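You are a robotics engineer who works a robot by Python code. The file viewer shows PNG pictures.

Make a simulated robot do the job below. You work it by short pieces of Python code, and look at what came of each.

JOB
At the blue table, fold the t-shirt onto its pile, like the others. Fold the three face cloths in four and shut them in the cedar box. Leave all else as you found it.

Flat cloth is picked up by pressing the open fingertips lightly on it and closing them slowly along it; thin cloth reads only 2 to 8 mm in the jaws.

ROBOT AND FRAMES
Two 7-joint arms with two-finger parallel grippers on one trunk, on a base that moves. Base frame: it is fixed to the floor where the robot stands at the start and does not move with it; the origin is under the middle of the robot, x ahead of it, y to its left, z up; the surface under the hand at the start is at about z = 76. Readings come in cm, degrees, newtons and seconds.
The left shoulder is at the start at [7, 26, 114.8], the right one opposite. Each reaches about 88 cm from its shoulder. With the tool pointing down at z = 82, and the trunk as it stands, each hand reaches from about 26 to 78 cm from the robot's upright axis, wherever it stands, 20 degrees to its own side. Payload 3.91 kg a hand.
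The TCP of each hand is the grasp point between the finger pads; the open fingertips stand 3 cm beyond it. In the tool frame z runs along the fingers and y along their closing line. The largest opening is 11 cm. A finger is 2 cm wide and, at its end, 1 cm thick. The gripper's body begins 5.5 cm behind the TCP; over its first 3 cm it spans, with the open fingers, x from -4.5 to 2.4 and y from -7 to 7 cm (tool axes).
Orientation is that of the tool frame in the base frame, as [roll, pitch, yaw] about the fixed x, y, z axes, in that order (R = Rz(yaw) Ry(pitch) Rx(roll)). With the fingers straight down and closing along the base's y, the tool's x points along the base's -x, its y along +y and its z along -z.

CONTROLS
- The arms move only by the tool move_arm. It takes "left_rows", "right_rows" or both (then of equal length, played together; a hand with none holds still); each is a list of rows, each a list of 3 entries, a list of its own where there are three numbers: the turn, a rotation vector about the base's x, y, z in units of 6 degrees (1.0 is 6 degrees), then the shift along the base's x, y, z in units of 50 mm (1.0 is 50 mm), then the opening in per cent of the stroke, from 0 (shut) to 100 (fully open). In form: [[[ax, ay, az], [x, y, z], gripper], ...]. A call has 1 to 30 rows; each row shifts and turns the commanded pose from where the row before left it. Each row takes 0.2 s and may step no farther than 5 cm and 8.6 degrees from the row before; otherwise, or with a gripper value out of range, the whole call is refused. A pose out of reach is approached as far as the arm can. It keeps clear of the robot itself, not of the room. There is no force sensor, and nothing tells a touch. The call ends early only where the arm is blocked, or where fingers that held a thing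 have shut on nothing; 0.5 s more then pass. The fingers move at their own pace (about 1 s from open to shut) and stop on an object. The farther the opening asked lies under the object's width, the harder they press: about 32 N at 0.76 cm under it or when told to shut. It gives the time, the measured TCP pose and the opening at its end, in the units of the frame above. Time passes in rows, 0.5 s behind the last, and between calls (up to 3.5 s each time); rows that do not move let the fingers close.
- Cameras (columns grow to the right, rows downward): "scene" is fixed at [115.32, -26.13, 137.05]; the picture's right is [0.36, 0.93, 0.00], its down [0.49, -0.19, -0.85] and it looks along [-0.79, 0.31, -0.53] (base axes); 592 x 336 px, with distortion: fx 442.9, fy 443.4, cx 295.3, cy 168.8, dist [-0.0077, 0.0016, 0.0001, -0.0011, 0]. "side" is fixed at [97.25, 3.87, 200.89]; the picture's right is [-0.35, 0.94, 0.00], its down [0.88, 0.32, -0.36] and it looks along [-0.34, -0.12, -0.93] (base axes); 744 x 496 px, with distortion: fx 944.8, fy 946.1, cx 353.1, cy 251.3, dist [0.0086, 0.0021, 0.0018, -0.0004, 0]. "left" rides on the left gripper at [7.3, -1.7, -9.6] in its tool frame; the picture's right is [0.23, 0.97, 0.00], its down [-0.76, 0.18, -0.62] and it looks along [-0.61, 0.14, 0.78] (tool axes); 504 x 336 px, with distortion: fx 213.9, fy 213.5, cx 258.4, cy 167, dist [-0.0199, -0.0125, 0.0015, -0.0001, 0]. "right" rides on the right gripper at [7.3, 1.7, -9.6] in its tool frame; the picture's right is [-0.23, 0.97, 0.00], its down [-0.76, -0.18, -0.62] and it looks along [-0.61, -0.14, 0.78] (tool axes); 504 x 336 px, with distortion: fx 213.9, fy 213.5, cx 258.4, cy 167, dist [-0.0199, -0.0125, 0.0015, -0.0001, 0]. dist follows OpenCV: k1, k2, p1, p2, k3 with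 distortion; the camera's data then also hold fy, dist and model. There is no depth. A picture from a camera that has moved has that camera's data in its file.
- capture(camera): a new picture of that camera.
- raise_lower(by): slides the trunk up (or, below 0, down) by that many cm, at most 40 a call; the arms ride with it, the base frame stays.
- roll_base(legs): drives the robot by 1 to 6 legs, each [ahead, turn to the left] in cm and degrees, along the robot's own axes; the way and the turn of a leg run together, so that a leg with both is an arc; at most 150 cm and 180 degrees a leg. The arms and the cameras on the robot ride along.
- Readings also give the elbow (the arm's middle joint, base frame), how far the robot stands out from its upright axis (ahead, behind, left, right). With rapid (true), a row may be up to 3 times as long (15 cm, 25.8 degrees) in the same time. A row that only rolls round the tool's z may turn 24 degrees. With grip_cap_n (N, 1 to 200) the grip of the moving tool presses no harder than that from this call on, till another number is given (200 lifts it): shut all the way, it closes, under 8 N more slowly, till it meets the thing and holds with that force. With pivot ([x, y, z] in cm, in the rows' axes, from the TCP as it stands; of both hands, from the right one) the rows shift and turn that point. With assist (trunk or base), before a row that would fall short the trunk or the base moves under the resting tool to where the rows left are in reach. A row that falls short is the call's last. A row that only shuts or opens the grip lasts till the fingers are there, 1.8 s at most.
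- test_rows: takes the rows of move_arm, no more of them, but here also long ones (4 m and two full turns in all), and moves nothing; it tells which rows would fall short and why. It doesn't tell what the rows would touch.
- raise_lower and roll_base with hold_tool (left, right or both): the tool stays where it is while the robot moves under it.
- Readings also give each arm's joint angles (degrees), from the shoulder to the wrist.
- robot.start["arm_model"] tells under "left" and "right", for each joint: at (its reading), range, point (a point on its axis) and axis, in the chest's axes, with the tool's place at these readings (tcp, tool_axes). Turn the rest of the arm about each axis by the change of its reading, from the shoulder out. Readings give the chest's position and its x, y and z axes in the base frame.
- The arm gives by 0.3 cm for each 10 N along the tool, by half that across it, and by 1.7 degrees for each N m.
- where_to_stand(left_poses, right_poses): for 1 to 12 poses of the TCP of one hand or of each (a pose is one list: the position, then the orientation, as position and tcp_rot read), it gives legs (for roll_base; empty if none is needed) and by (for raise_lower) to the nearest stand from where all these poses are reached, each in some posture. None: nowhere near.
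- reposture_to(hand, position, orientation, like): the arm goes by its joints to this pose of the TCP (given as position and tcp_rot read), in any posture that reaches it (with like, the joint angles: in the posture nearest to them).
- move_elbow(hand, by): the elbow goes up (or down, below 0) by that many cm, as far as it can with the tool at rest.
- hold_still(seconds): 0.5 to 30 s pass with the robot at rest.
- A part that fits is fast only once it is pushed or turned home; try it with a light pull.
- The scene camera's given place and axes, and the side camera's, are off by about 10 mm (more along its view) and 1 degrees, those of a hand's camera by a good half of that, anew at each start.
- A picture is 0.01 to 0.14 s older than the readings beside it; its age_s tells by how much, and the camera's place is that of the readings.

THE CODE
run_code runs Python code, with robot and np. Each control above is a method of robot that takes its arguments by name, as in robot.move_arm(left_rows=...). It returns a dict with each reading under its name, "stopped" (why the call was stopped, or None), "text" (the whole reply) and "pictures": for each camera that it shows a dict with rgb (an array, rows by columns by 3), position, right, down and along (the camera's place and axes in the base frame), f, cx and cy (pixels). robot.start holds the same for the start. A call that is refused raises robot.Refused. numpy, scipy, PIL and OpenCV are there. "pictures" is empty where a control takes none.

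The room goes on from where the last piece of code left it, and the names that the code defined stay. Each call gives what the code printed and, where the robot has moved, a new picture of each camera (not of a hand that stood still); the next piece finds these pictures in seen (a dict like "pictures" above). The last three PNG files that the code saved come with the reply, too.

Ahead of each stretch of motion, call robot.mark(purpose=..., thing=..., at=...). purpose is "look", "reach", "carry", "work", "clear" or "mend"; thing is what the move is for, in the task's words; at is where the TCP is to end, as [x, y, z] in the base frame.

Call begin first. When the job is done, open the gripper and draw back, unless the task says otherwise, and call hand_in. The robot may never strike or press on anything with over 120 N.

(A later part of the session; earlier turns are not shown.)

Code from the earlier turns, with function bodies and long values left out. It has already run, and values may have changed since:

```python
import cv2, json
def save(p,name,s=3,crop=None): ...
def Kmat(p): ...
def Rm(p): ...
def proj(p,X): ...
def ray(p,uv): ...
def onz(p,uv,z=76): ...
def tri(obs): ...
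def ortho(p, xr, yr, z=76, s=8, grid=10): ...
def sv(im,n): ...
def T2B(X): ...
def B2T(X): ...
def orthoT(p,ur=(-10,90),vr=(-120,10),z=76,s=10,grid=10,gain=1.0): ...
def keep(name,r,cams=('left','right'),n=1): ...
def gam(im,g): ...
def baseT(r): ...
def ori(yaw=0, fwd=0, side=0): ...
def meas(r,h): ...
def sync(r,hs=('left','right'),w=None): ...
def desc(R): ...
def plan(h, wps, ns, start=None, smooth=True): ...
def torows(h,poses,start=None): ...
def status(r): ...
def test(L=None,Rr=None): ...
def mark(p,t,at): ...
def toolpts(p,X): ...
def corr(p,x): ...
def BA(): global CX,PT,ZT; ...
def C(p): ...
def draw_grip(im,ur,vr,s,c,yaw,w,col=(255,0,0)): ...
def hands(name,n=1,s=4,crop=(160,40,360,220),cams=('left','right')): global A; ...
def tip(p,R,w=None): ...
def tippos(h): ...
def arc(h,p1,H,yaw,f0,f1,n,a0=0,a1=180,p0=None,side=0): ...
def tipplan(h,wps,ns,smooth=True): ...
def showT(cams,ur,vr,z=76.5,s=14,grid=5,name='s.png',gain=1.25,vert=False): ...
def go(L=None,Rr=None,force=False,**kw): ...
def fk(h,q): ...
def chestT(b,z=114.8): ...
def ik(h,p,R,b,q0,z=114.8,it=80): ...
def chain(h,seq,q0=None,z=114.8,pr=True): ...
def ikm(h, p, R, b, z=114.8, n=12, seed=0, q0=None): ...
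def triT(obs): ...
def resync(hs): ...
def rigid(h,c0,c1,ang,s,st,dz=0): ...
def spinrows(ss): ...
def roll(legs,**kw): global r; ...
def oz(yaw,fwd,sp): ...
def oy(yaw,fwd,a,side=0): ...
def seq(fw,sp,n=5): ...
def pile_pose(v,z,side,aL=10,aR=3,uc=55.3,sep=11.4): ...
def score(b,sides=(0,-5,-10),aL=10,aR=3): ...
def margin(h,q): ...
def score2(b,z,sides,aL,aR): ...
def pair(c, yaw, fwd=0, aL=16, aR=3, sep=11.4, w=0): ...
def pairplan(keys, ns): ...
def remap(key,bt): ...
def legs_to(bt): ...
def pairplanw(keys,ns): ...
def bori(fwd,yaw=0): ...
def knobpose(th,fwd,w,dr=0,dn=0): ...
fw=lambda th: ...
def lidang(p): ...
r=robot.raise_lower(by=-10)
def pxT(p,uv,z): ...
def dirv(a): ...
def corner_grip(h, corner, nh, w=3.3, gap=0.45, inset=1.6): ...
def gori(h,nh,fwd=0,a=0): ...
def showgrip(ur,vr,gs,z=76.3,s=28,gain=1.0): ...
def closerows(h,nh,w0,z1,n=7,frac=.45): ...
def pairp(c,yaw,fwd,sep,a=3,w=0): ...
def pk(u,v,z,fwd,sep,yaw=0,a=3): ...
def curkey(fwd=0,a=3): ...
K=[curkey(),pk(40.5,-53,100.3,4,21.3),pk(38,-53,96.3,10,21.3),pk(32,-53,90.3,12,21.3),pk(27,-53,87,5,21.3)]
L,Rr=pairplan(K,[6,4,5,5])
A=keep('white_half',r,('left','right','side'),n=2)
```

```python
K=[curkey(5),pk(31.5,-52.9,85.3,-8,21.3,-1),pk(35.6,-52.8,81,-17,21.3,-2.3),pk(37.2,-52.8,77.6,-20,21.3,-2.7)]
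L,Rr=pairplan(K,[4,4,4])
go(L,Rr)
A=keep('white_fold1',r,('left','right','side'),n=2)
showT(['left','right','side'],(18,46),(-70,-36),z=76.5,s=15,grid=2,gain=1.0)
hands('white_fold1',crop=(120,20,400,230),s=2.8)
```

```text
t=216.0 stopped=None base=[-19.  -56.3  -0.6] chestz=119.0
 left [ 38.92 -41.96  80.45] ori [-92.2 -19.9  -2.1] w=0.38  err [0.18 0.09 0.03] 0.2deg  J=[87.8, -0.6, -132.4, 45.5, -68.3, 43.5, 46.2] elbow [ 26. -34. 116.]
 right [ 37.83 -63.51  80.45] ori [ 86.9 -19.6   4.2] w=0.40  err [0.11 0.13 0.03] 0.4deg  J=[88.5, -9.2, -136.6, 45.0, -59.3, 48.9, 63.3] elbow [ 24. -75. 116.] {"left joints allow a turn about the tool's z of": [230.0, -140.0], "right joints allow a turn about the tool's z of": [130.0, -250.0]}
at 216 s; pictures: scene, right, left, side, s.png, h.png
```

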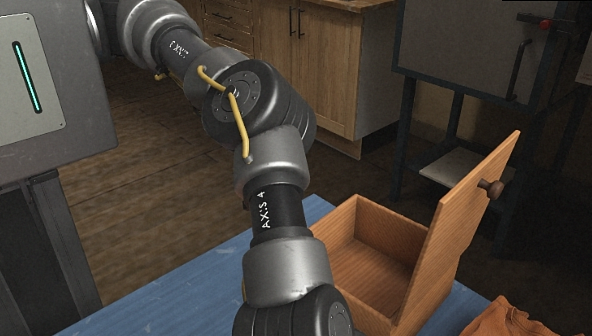

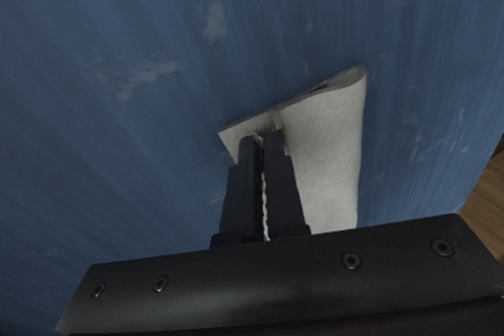

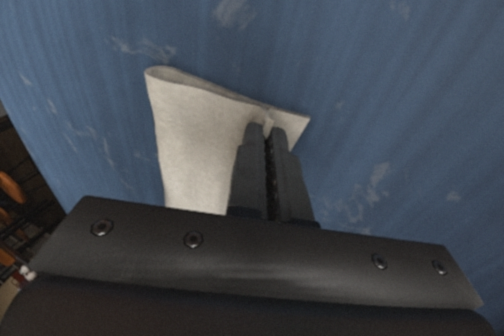

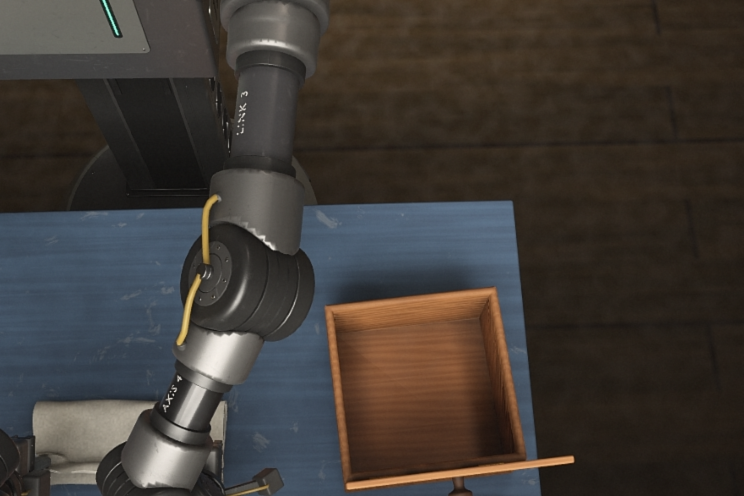

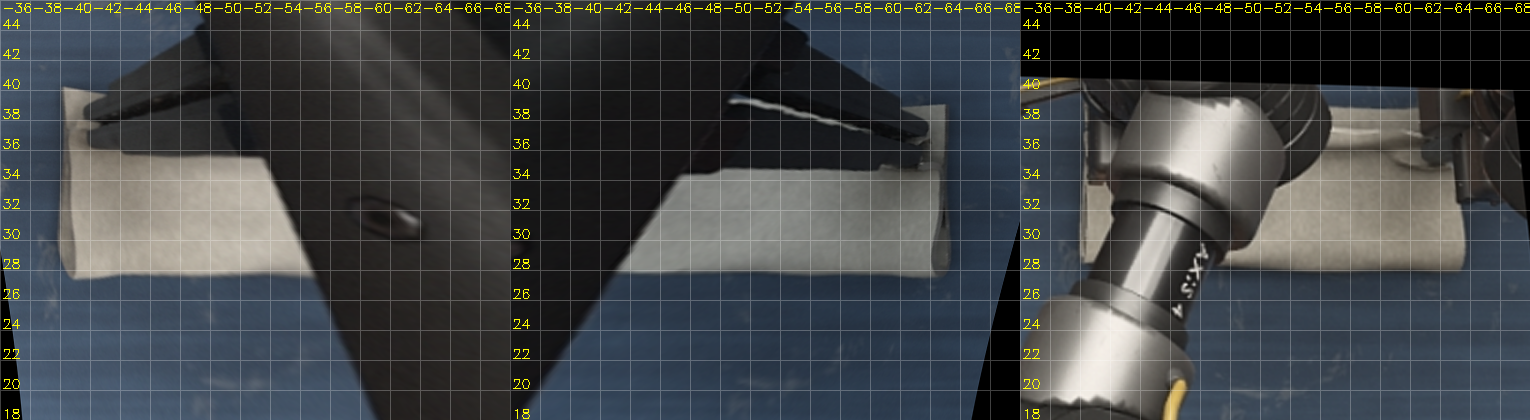

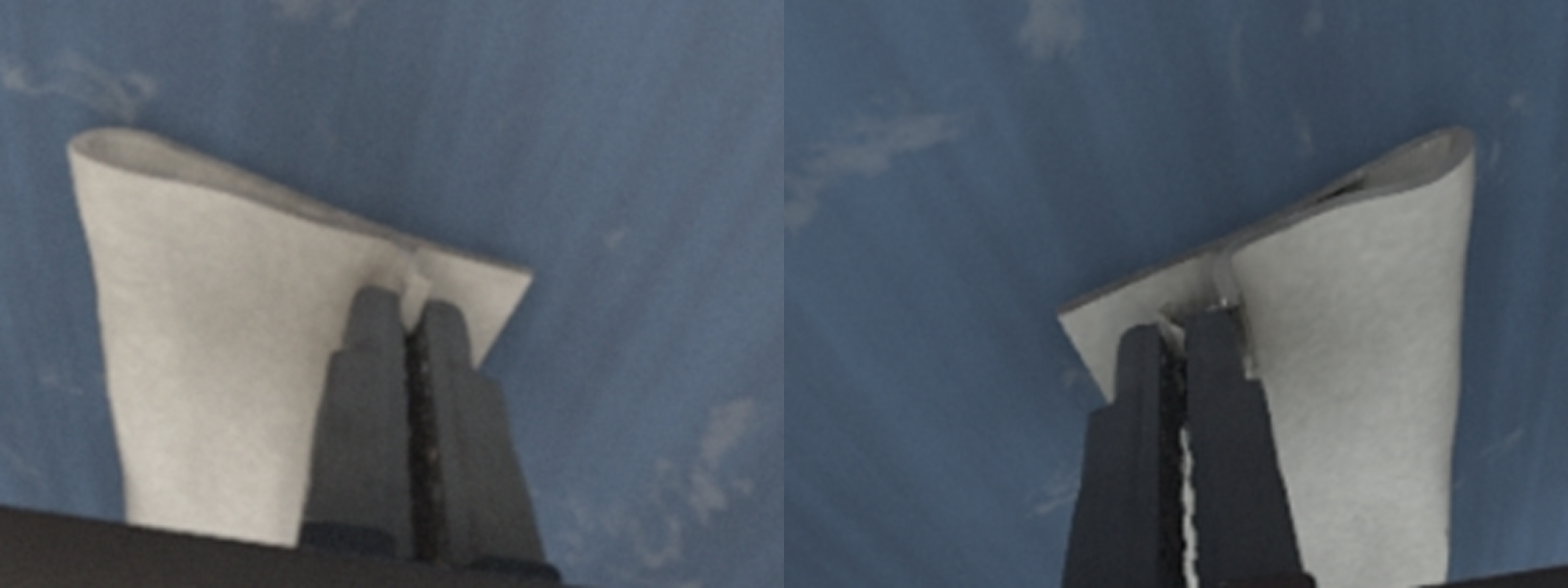

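```python
mark('clear','white face cloth',[34,-62,88])
tl,tr=tippos('left'),tippos('right')
L=tipplan('left',[(tl+[.5,0,.4],gori('left',-2.7,-16,3),2.4),(tl+[1.8,0,2.0],gori('left',-2.7,-8,3),3),(tl+[0,-3,8],ori(-70),3.4),([34,-62,86],ori(-2),3.6)],[3,3,4,9])
Rr=tipplan('right',[(tr+[.5,0,.4],gori('right',-2.7,-16,3),2.4),(tr+[1.8,0,2.0],gori('right',-2.7,-8,3),3),(tr+[-2,-7,9],ori(88),4),([27,-92,94],ori(90),8)],[3,3,4,9])
go(L,Rr)
A=keep('white_f1done',r,('left','right','side'),n=2)
showT(['left','right','side'],(22,46),(-72,-36),z=76.5,s=14,grid=2,gain=1.0)
```

```text
t=221.1 stopped=None base=[-19.  -56.3  -0.6] chestz=118.9
 left [ 34.07 -61.91  89.  ] ori [-2.2  0.   0.3] w=3.65  err [0.07 0.09 0.  ] 0.4deg  J=[95.4, -11.1, -108.8, 68.0, -73.7, 12.3, 168.3] elbow [ 24. -41. 121.]
 right [ 27.01 -91.86  96.93] ori [89.9  0.2  0.1] w=8.01  err [ 0.01  0.14 -0.07] 0.2deg  J=[119.7, 47.1, -126.3, 116.9, -68.9, 11.4, 65.1] elbow [  12. -109.  131.] {"left joints allow a turn about the tool's z of": [360.0, -10.0], "right joints allow a turn about the tool's z of": [100.0, -240.0]}
at 221 s; pictures: scene, right, left, side, s.png
```

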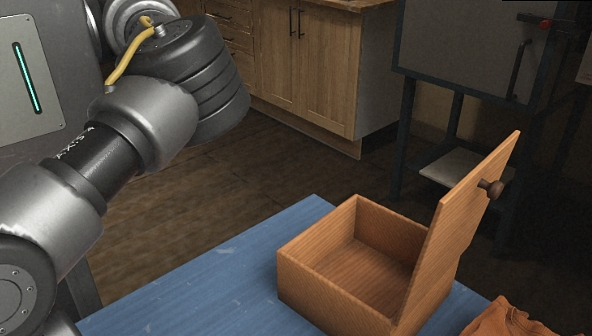

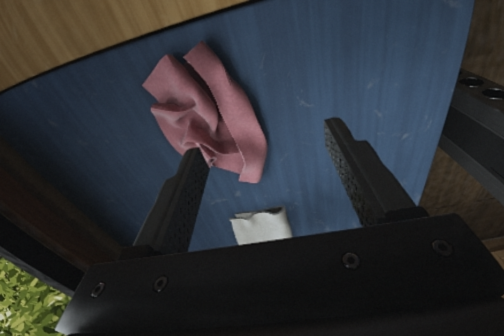

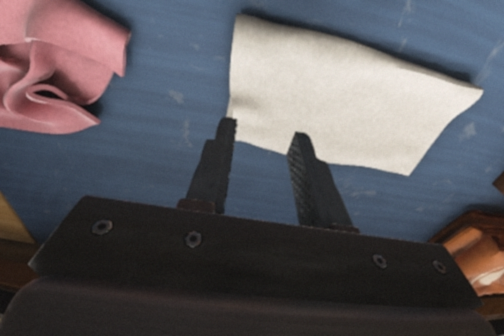

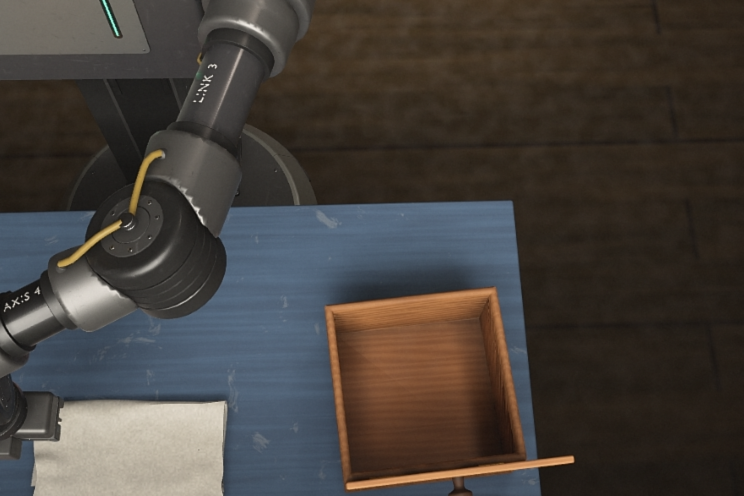

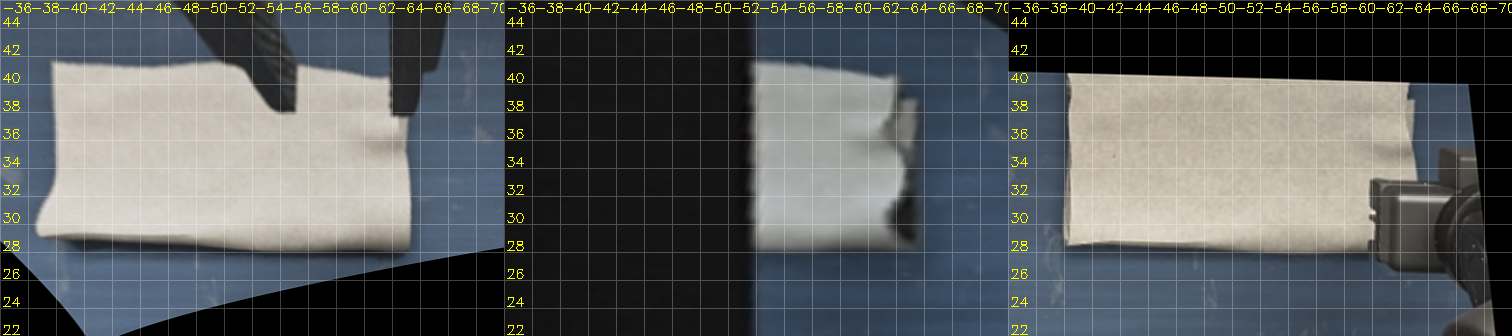

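```python
mark('reach','white face cloth',[34.3,-64.1,79.2])
Rg=ori(-2,0,7)
L=tipplan('left',[([34.3,-63.75,78.5],Rg,3.6),([34.3,-63.75,76.1],None,None)],[4,3])
go(L)
mark('work','white face cloth',[34.3,-42,80.5])
go(closerows('left',-92,3.6,76.25))
hands('white_p2',cams=('left','right'),crop=(140,60,380,260),s=3.2)
```

```text
Traceback (most recent call last):
  File "code85", line 5, in <module>
    go(L)
    ~~^^^
  File "code20", line 13, in go
    if 'every row is in reach' not in t or 'short' in t: raise RuntimeError(t)
                                                         ^^^^^^^^^^^^^^^^^^^^^
RuntimeError: left hand would fall short: row 7 (row 7: joint 2, 5 at its end (1 is at the shoulder); short by 0.6 cm and 0.0 degrees; the last pose is in reach with the trunk moved by -5.0 cm; with assist the robot looks for a place from which the rows are in reach)
at 221 s; pictures: scene, side
```

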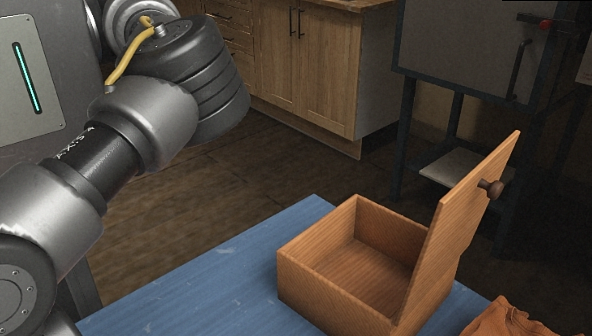

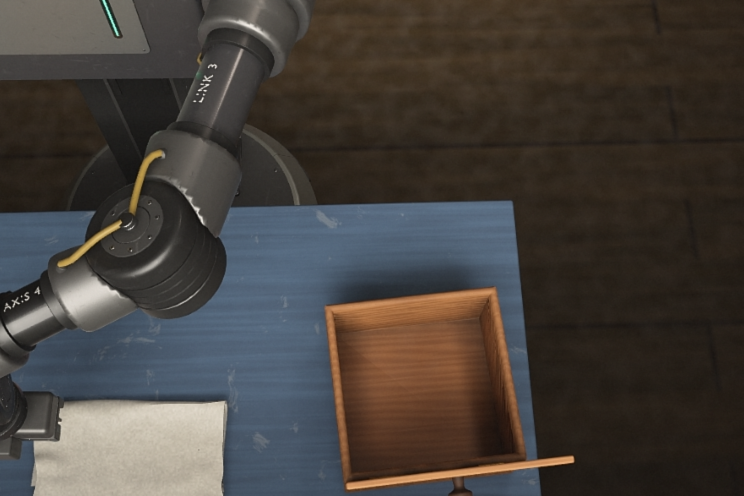

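```python
r=robot.raise_lower(by=-5); r=robot.hold_still(seconds=.5); sync(r)
L=tipplan('left',[([34.3,-63.75,78.2],Rg,3.6),([34.3,-63.75,76.1],None,None)],[3,3])
go(L)
mark('work','white face cloth',[34.3,-42,80.5])
go(closerows('left',-92,3.6,76.25))
hands('white_p2',cams=('left','right'),crop=(140,60,380,260),s=3.2)
```

```text
t=224.4 stopped=None base=[-19.  -56.3  -0.6] chestz=114.0
 left [ 34.3  -64.08  79.32] ori [-1.7 -0.1  6.7] w=3.65  err [-0.    0.04  0.24] 0.4deg  J=[90.3, -22.8, -117.8, 49.3, -75.0, 16.4, 162.4] elbow [ 22. -48. 113.]
 right [ 26.93 -91.93  91.99] ori [89.9  0.3  0.1] w=8.01  err [-0.05 -0.01  0.01] 0.1deg  J=[120.3, 46.9, -127.2, 116.9, -68.2, 11.5, 65.2] elbow [  12. -109.  126.] {"left joints allow a turn about the tool's z of": [340.0, -10.0]}
t=226.6 stopped=None base=[-19.  -56.3  -0.6] chestz=114.0
 left [ 34.33 -62.6   79.52] ori [-1.6  0.3  6.7] w=0.70  err [-0.03 -0.1   0.29] 0.6deg  J=[90.8, -19.4, -115.9, 54.5, -75.3, 13.7, 164.0] elbow [ 23. -46. 113.]
 right [ 26.95 -91.95  91.97] ori [89.9  0.3  0.1] w=8.01  err [-0.03 -0.03 -0.01] 0.1deg  J=[120.3, 46.9, -127.2, 116.9, -68.2, 11.6, 65.2] elbow [  12. -109.  126.] {"left joints allow a turn about the tool's z of": [350.0, -10.0]}
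at 227 s; pictures: scene, right, left, side, h.png
```

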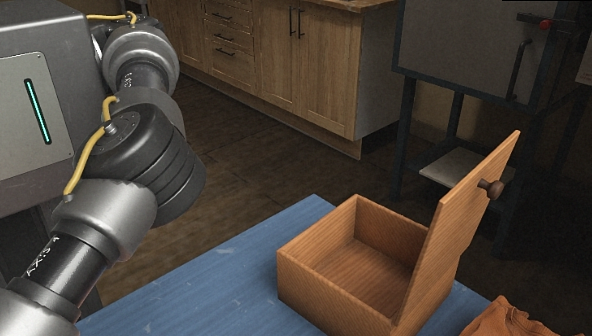

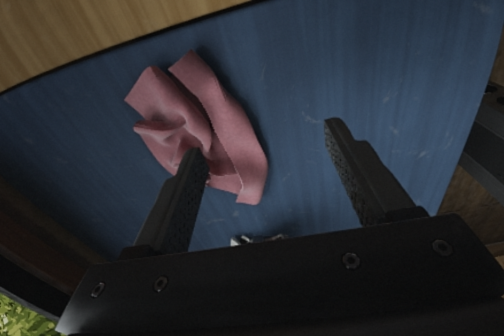

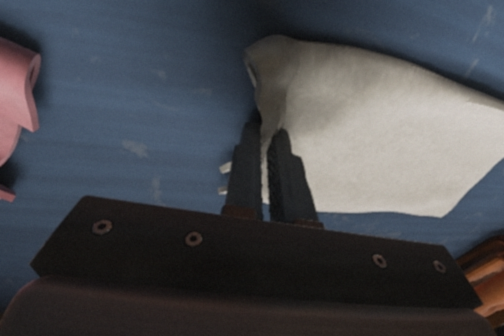

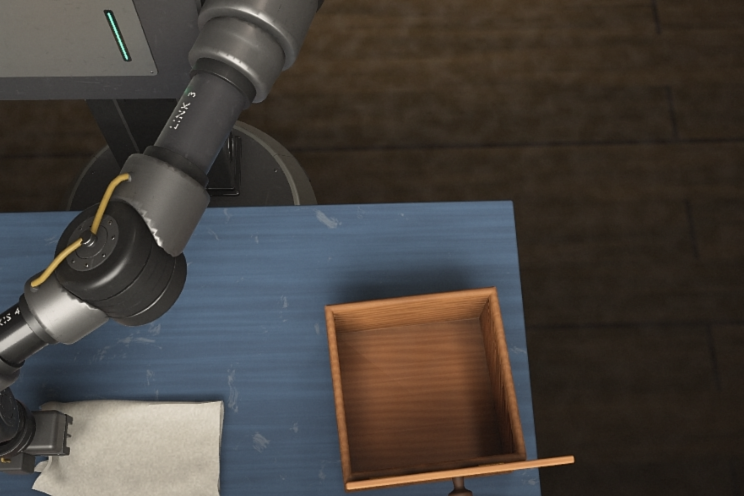

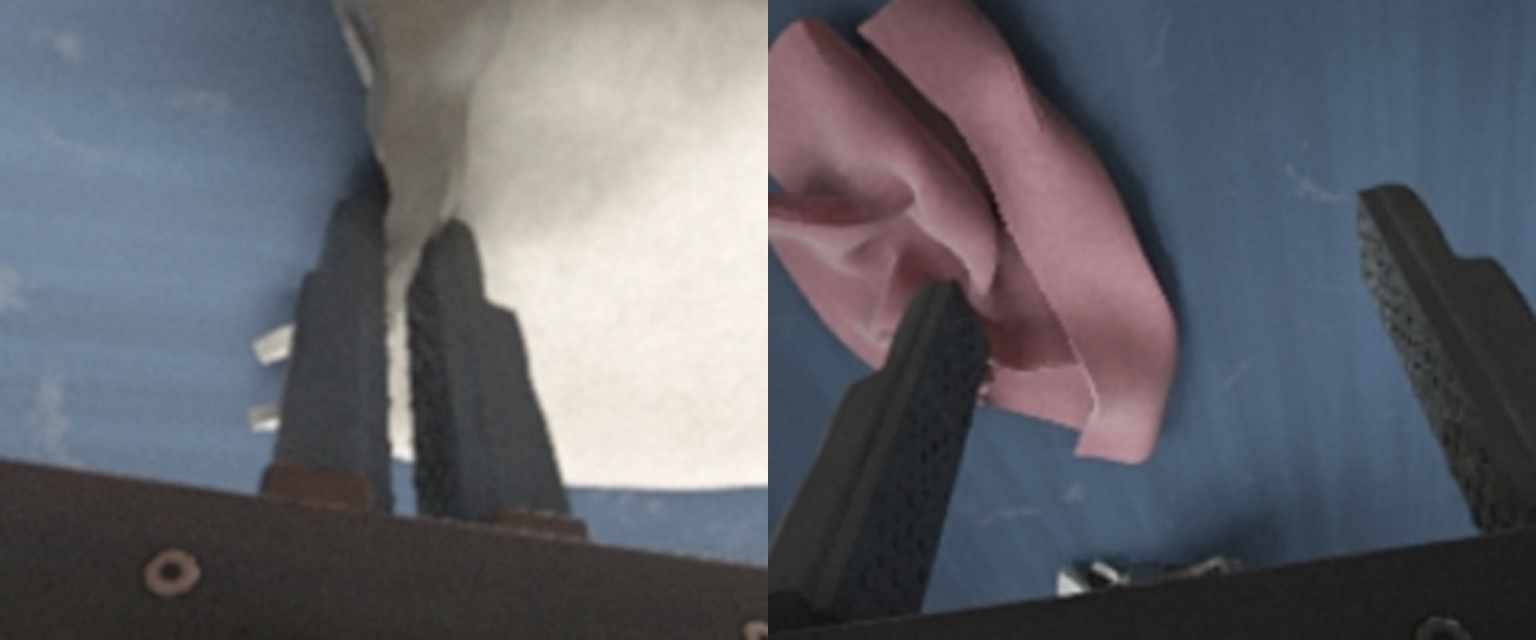

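```python
print(status(r))
print(tippos('left'))
```

```text
t=226.6 stopped=None base=[-19.  -56.3  -0.6] chestz=114.0
 left [ 34.33 -62.6   79.52] ori [-1.6  0.3  6.7] w=0.70  err [-0.03 -0.1   0.29] 0.6deg  J=[90.8, -19.4, -115.9, 54.5, -75.3, 13.7, 164.0] elbow [ 23. -46. 113.]
 right [ 26.95 -91.95  91.97] ori [89.9  0.3  0.1] w=8.01  err [-0.03 -0.03 -0.01] 0.1deg  J=[120.3, 46.9, -127.2, 116.9, -68.2, 11.6, 65.2] elbow [  12. -109.  126.] {"left joints allow a turn about the tool's z of": [350.0, -10.0]}
None
[ 34.35653718 -62.13098686  76.25      ]
at 227 s; pictures: none, as the robot has not moved
```

```python
A=keep('pre_fold2',r,cams=('side','scene','left','right'),n=3)
showT(['side','scene'],(15,55),(-75,-30),z=76.4,s=16,grid=5,name='s.png')
sv(np.hstack([cv2.resize(gam(A[c]['rgb'],1.2),None,fx=2,fy=2) for c in('left','right')]),'h.png')
```

```text
at 227 s; pictures: s.png
```

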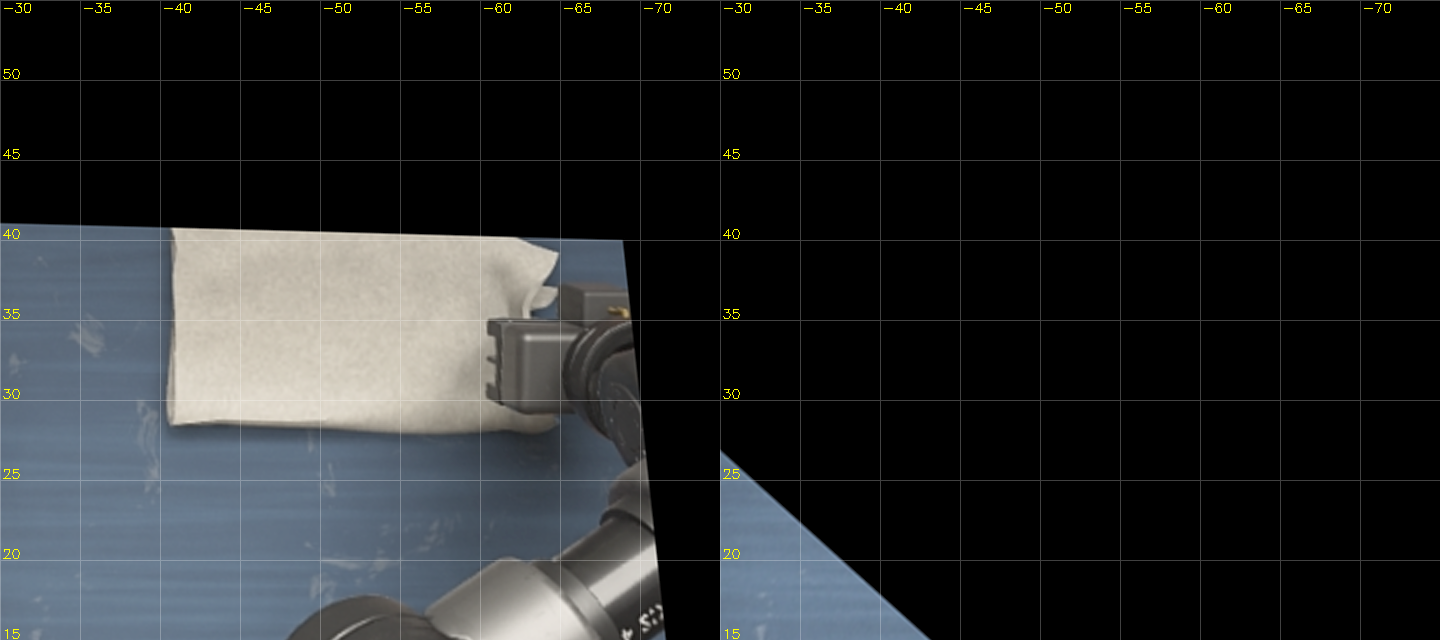

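```python
im=np.hstack([cv2.resize(gam(A[c]['rgb'],1.2),None,fx=1.6,fy=1.6) for c in('left','right')])
sv(im,'h2.png')
```

```text
at 227 s; pictures: h2.png
```

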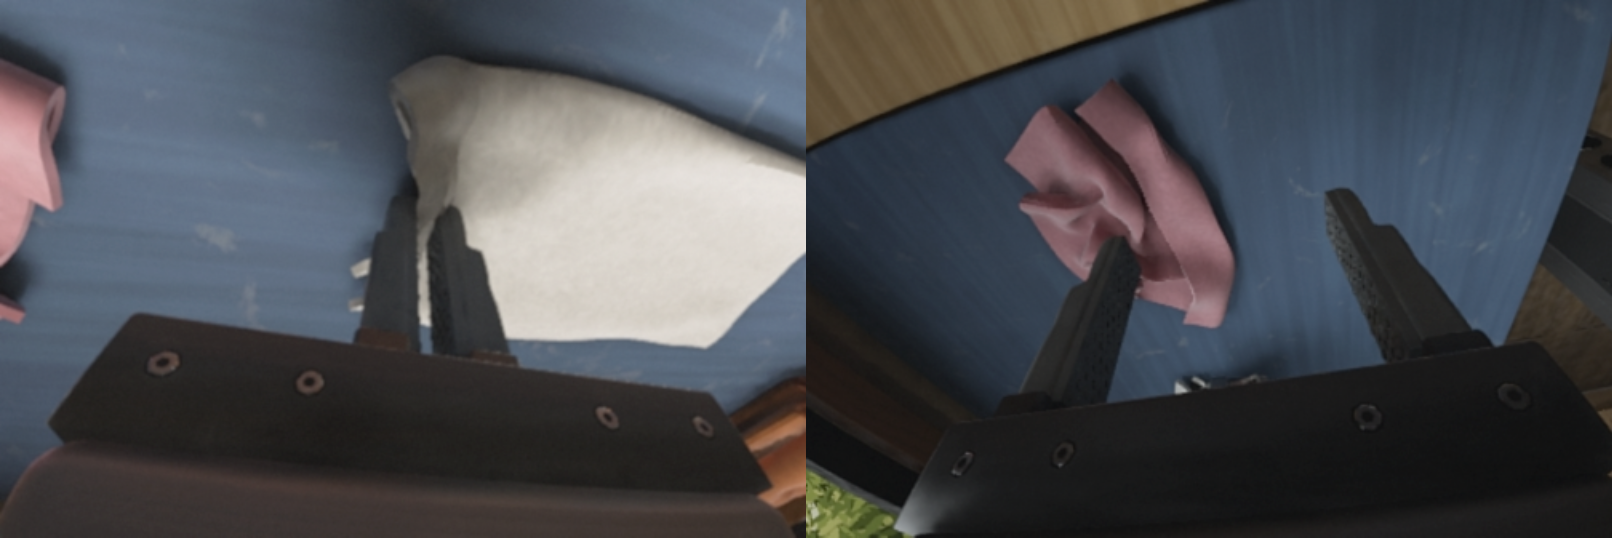

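```python
def fold2arc(h,p1,H,yaw0,yaw1,s0,s1,n,a1=180,a0=0,p0=None):
    out=[];p0=np.array(tippos(h) if p0 is None else p0,float);p1=np.array(p1,float)
    for a in np.linspace(a0,a1,n+1)[1:]:
        s=(1-np.cos(np.radians(a)))/2
        p=p0+(p1-p0)*s; p[2]+=H*np.sin(np.radians(a))
        out.append(tip(p,ori(yaw0+(yaw1-yaw0)*a/180,0,s0+(s1-s0)*a/180),0))
    return out
P0=tippos('left').copy()
L=fold2arc('left',(34.3,-43.9,77.8),7.8,-2,-2,7,-30,14,a1=158,p0=P0)
mark('work','white face cloth',(34.3,-42.4,80.4))
r=go(L); status(r); print(tippos('left'))
A=keep('fold2a',r,cams=('side','left','right'),n=2)
showT(['side'],(20,45),(-70,-30),z=76.6,s=22,grid=5,name='s.png')
```

```text
t=230.1 stopped=None base=[-19.  -56.3  -0.6] chestz=113.9
 left [ 34.31 -43.25  83.37] ori [ -1.9  -0.  -25.9] w=0.67  err [ 0.    0.02 -0.  ] 0.5deg  J=[88.0, 33.8, -100.3, 98.6, -55.4, 7.5, 154.2] elbow [ 21. -12. 112.]
 right [ 26.98 -91.94  91.96] ori [89.9  0.2  0.1] w=8.01  err [ 0.   -0.02 -0.02] 0.0deg  J=[120.4, 46.9, -127.2, 117.0, -68.3, 11.7, 65.2] elbow [  12. -109.  126.] {"left joints allow a turn about the tool's z of": [340.0, -20.0]}
t=230.1 stopped=None base=[-19.  -56.3  -0.6] chestz=113.9
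 left [ 34.31 -43.25  83.37] ori [ -1.9  -0.  -25.9] w=0.67  err [ 0.    0.02 -0.  ] 0.5deg  J=[88.0, 33.8, -100.3, 98.6, -55.4, 7.5, 154.2] elbow [ 21. -12. 112.]
 right [ 26.98 -91.94  91.96] ori [89.9  0.2  0.1] w=8.01  err [ 0.   -0.02 -0.02] 0.0deg  J=[120.4, 46.9, -127.2, 117.0, -68.3, 11.7, 65.2] elbow [  12. -109.  126.] {"left joints allow a turn about the tool's z of": [340.0, -20.0]}
[ 34.30205841 -44.5637551   80.66549892]
at 230 s; pictures: scene, left, side, s.png
```

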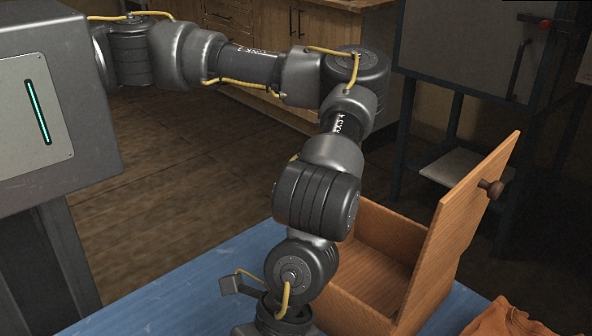

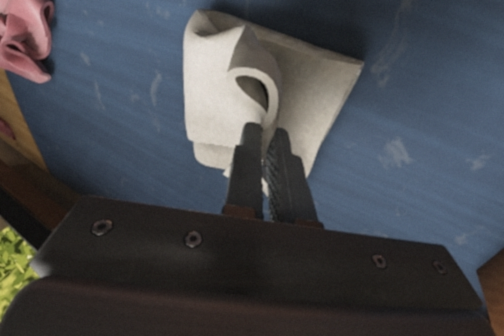

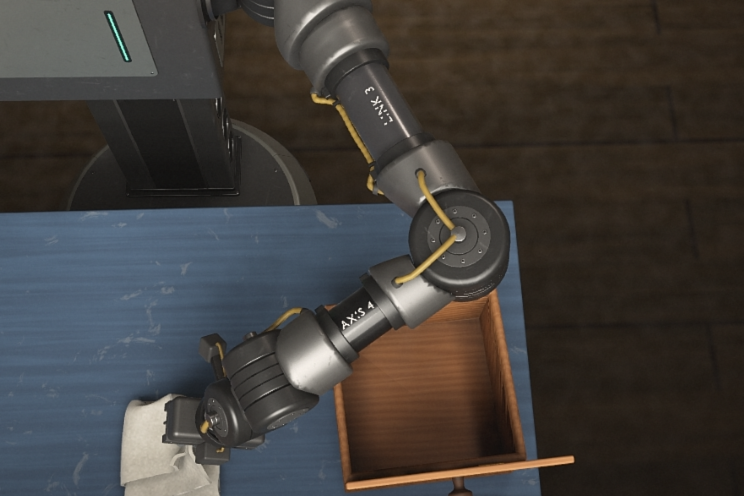

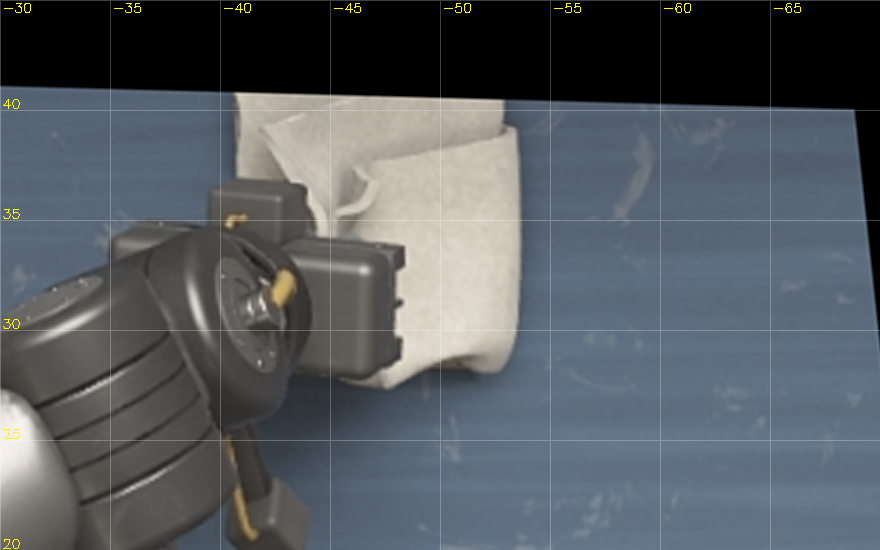

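```python
im1=cv2.resize(gam(A['left']['rgb'],1.0)[0:220,150:400],None,fx=3.5,fy=3.5,interpolation=cv2.INTER_CUBIC)
im2=cv2.resize(gam(A['side']['rgb'],1.0)[340:496,100:277],None,fx=4.94,fy=4.94,interpolation=cv2.INTER_CUBIC)
h=min(im1.shape[0],im2.shape[0]); sv(np.hstack([im1[:h],im2[:h]]),'z1.png')
```

```text
at 230 s; pictures: z1.png
```

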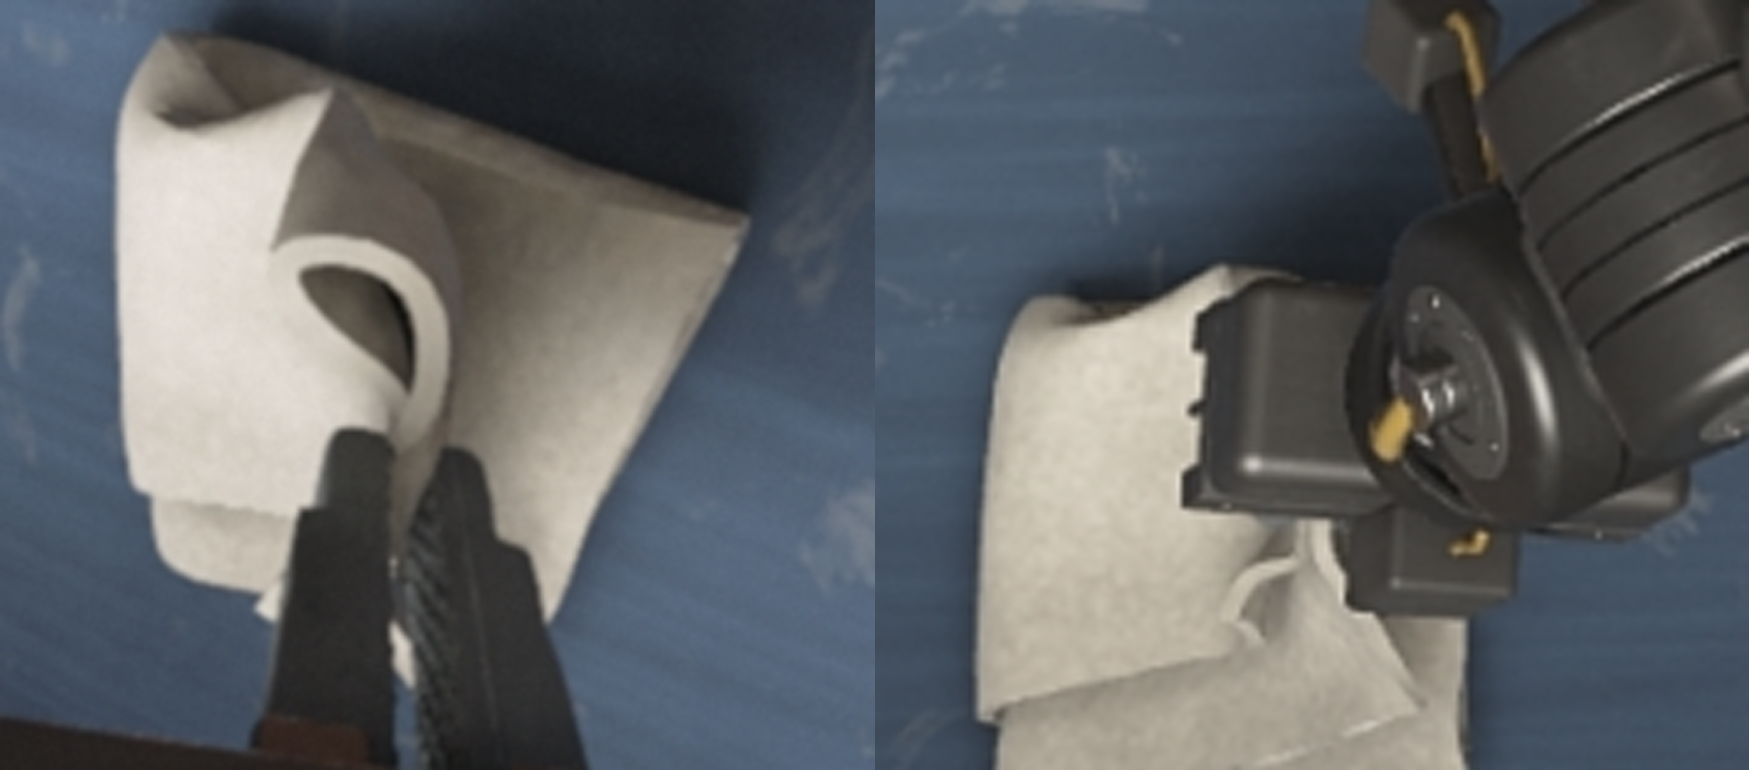

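```python
L=tipplan('left',[((34.3,-43.7,78.1),ori(-2,0,-35),0)],[3],smooth=False)
r=go(L)
mark('clear','white face cloth',(34.3,-40.5,85))
L=tipplan('left',[((34.3,-43.3,78.2),ori(-2,0,-35),1.6),((34.3,-41.4,78.9),ori(-2,0,-30),2.6),((34.3,-39.6,80.2),ori(-2,0,-18),3.2),((34.3,-40.5,83),ori(-2,0,0),3.8)],[2,3,2,3])
r=go(L); status(r); print(tippos('left'))
A=keep('fold2b',r,cams=('side','left'),n=3)
showT(['side','left'],(22,46),(-60,-34),z=77,s=30,grid=2,name='s2.png',gain=1.0)
```

```text
t=231.2 stopped=None base=[-19.  -56.3  -0.6] chestz=113.9
 left [ 34.32 -41.94  80.56] ori [ -1.9  -0.  -35.2] w=0.67  err [0.02 0.04 0.  ] 0.2deg  J=[81.1, 39.1, -98.7, 96.5, -46.8, 10.7, 146.2] elbow [ 19.  -9. 109.]
 right [ 26.99 -91.89  91.98] ori [89.9  0.2  0.1] w=8.01  err [0.01 0.03 0.  ] 0.0deg  J=[120.4, 46.9, -127.2, 117.0, -68.3, 11.7, 65.2] elbow [  12. -109.  126.] {"left joints allow a turn about the tool's z of": [330.0, -30.0]}
t=234.2 stopped=None base=[-19.  -56.3  -0.6] chestz=114.0
 left [ 34.28 -40.43  86.03] ori [-1.8  0.3 -0.3] w=3.89  err [-0.02  0.07  0.03] 0.5deg  J=[99.6, 21.4, -109.4, 97.1, -72.7, 6.8, 164.1] elbow [ 24. -20. 119.]
 right [ 26.98 -91.91  91.97] ori [89.9  0.2  0.1] w=8.01  err [ 0.    0.01 -0.01] 0.0deg  J=[120.3, 46.9, -127.2, 116.9, -68.2, 11.6, 65.2] elbow [  12. -109.  126.] {"left joints allow a turn about the tool's z of": [350.0, -10.0]}
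t=234.2 stopped=None base=[-19.  -56.3  -0.6] chestz=114.0
 left [ 34.28 -40.43  86.03] ori [-1.8  0.3 -0.3] w=3.89  err [-0.02  0.07  0.03] 0.5deg  J=[99.6, 21.4, -109.4, 97.1, -72.7, 6.8, 164.1] elbow [ 24. -20. 119.]
 right [ 26.98 -91.91  91.97] ori [89.9  0.2  0.1] w=8.01  err [ 0.    0.01 -0.01] 0.0deg  J=[120.3, 46.9, -127.2, 116.9, -68.2, 11.6, 65.2] elbow [  12. -109.  126.] {"left joints allow a turn about the tool's z of": [350.0, -10.0]}
[ 34.3 -40.5  83. ]
at 234 s; pictures: scene, left, side, s2.png
```

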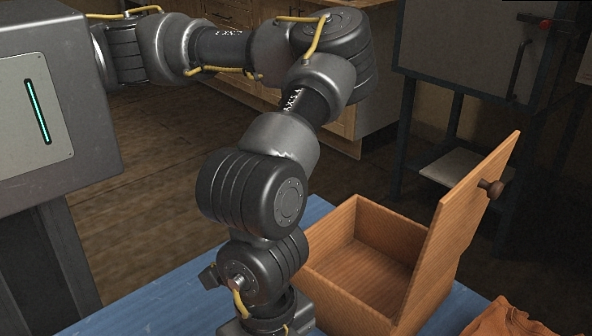

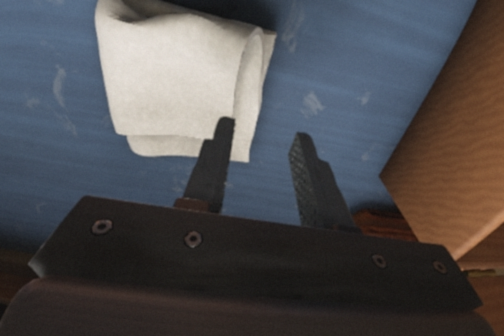

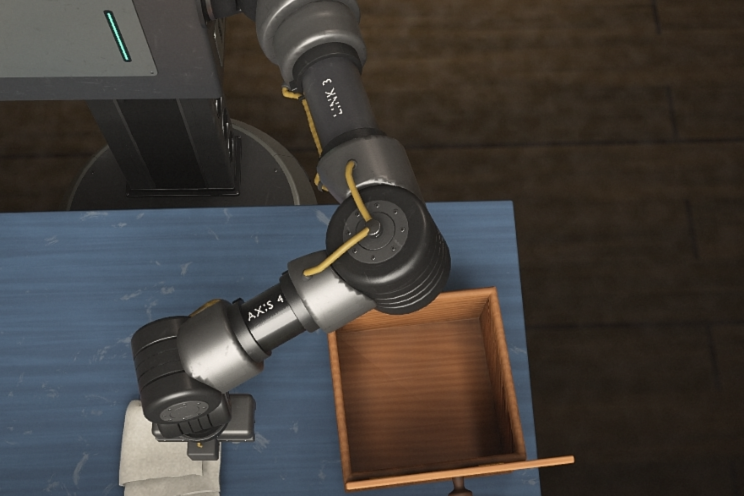

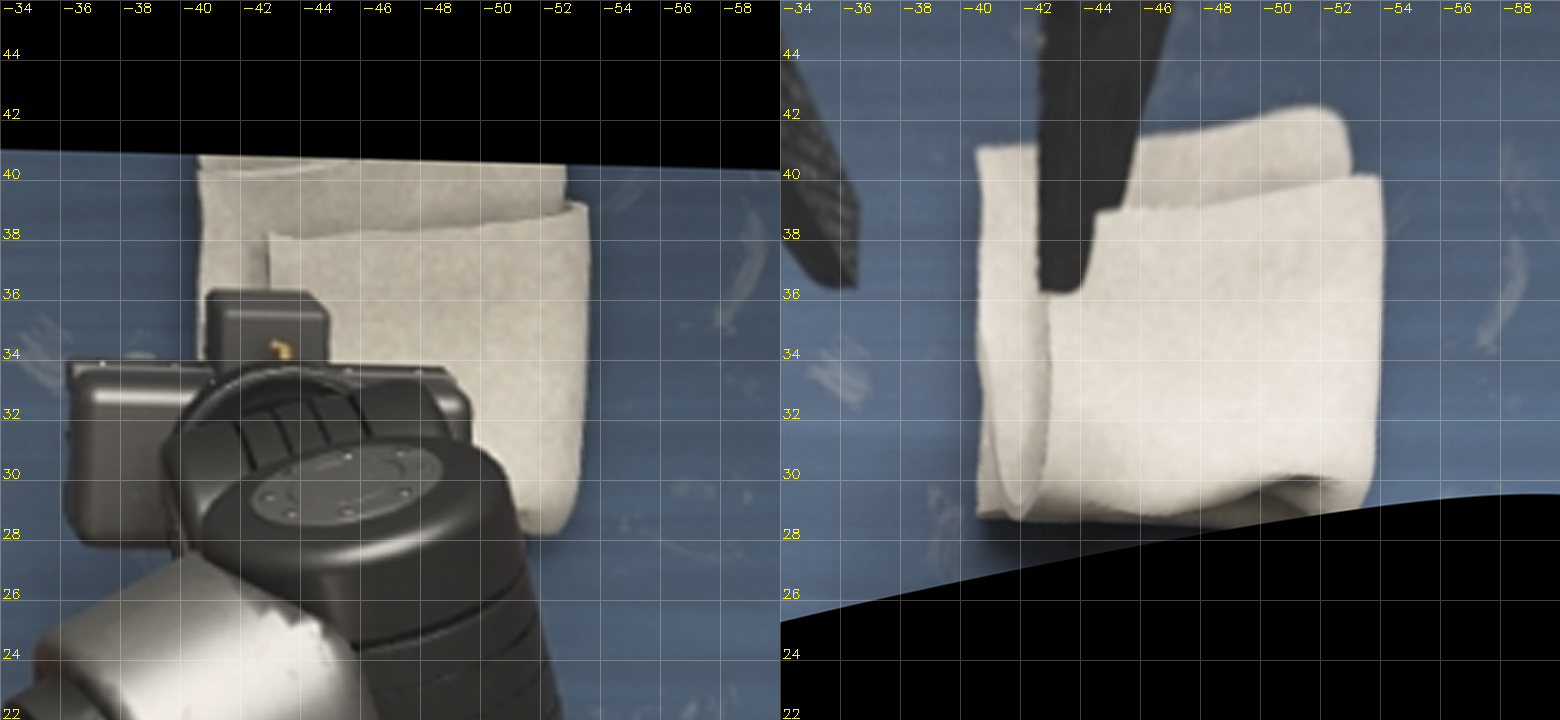

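```python
print(status(r))
g=np.array([34.2,-52.15,76.2]); Rg=ori(-2,0,8)
mark('reach','white face cloth',tip(g,Rg)[0])
L=tipplan('left',[((34.25,-48.5,82.3),ori(-2,0,5),4.2),((34.2,-52.1,79.2),Rg,4.2),((34.2,-52.15,77.2),Rg,4.2),(g,Rg,4.2)],[3,3,2,2])
r=go(L)
A=keep('pick_w0',r,cams=('left',),n=2)
im0=cv2.resize(gam(A['left']['rgb'],1.0)[20:220,150:400],None,fx=3,fy=3,interpolation=cv2.INTER_CUBIC)
sv(im0,'z2.png')
```

```text
t=234.2 stopped=None base=[-19.  -56.3  -0.6] chestz=114.0
 left [ 34.28 -40.43  86.03] ori [-1.8  0.3 -0.3] w=3.89  err [-0.02  0.07  0.03] 0.5deg  J=[99.6, 21.4, -109.4, 97.1, -72.7, 6.8, 164.1] elbow [ 24. -20. 119.]
 right [ 26.98 -91.91  91.97] ori [89.9  0.2  0.1] w=8.01  err [ 0.    0.01 -0.01] 0.0deg  J=[120.3, 46.9, -127.2, 116.9, -68.2, 11.6, 65.2] elbow [  12. -109.  126.] {"left joints allow a turn about the tool's z of": [350.0, -10.0]}
None
t=236.5 stopped=None base=[-19.  -56.3  -0.6] chestz=114.0
 left [ 34.15 -52.62  79.65] ori [-1.6  0.1  8.1] w=4.21  err [-0.05 -0.05  0.48] 0.4deg  J=[94.3, -4.1, -117.2, 76.7, -72.1, 9.1, 169.7] elbow [ 25. -36. 115.]
 right [ 26.9  -91.92  92.  ] ori [89.9  0.3  0.1] w=8.01  err [-0.08 -0.    0.02] 0.1deg  J=[120.3, 46.9, -127.2, 116.9, -68.2, 11.5, 65.2] elbow [  12. -109.  126.] {"left joints allow a turn about the tool's z of": [360.0, 0.0]}
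at 237 s; pictures: scene, left, side, z2.png
```

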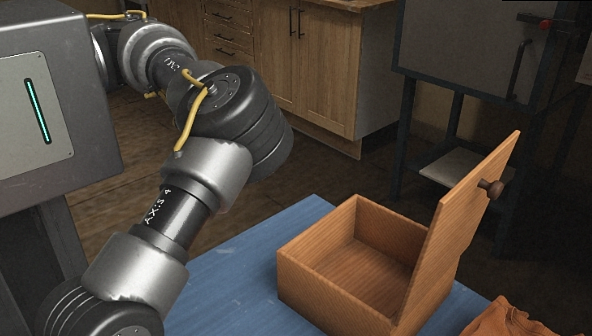

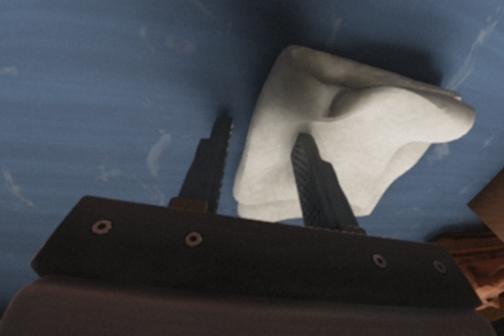

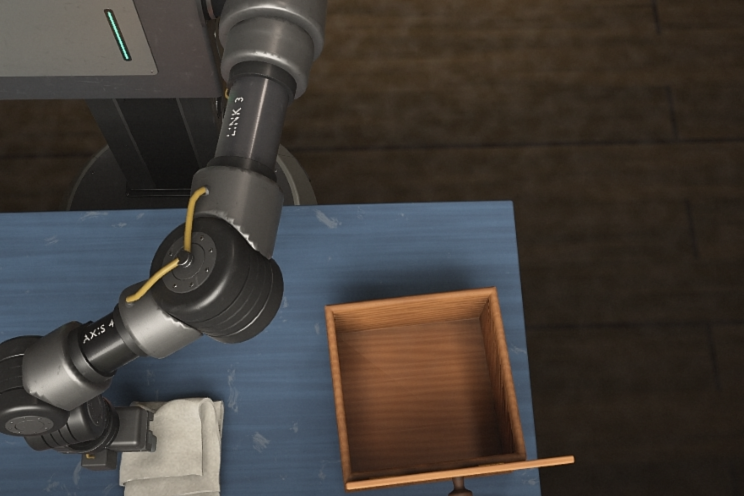

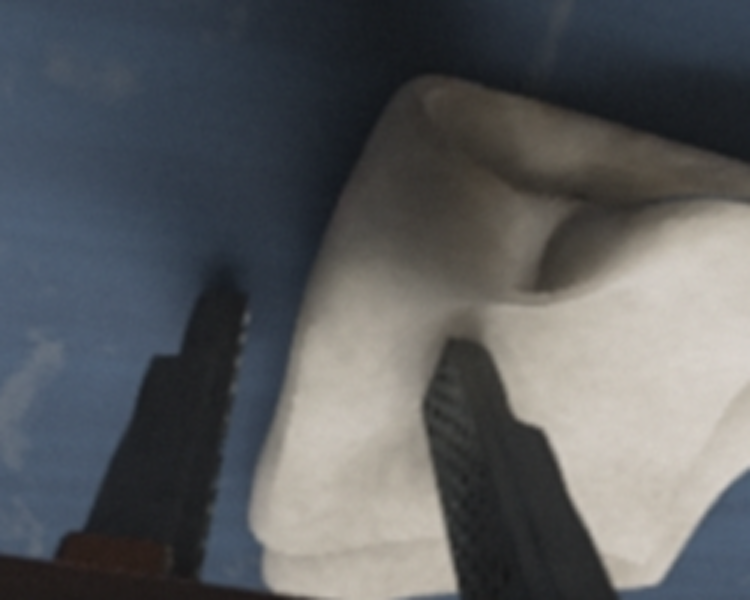

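```python
L=closerows('left',-92,4.2,76.55,n=8)
r=go(L)
A=keep('pick_w1',r,cams=('left','side'),n=2)
im0=cv2.resize(gam(A['left']['rgb'],1.0)[20:220,150:450],None,fx=3,fy=3,interpolation=cv2.INTER_CUBIC)
im2=cv2.resize(gam(A['side']['rgb'],1.0)[376:496,90:250],None,fx=5,fy=5,interpolation=cv2.INTER_CUBIC)
sv(np.hstack([im0,im2]),'z3.png'); print(tippos('left'))
```

```text
t=238.9 stopped=None base=[-19.  -56.3  -0.6] chestz=114.0
 left [ 34.17 -50.94  79.95] ori [-1.8  0.1  7.3] w=0.83  err [-0.09 -0.27  0.43] 0.7deg  J=[94.8, -0.8, -116.6, 80.0, -71.8, 8.1, 169.4] elbow [ 26. -34. 116.]
 right [ 26.91 -91.95  92.  ] ori [89.9  0.3  0.1] w=8.01  err [-0.07 -0.04  0.02] 0.1deg  J=[120.3, 46.9, -127.2, 116.9, -68.2, 11.6, 65.2] elbow [  12. -109.  126.] {"left joints allow a turn about the tool's z of": [350.0, 0.0]}
[ 34.26596005 -50.26115134  76.55      ]
at 239 s; pictures: scene, left, side, z3.png
```

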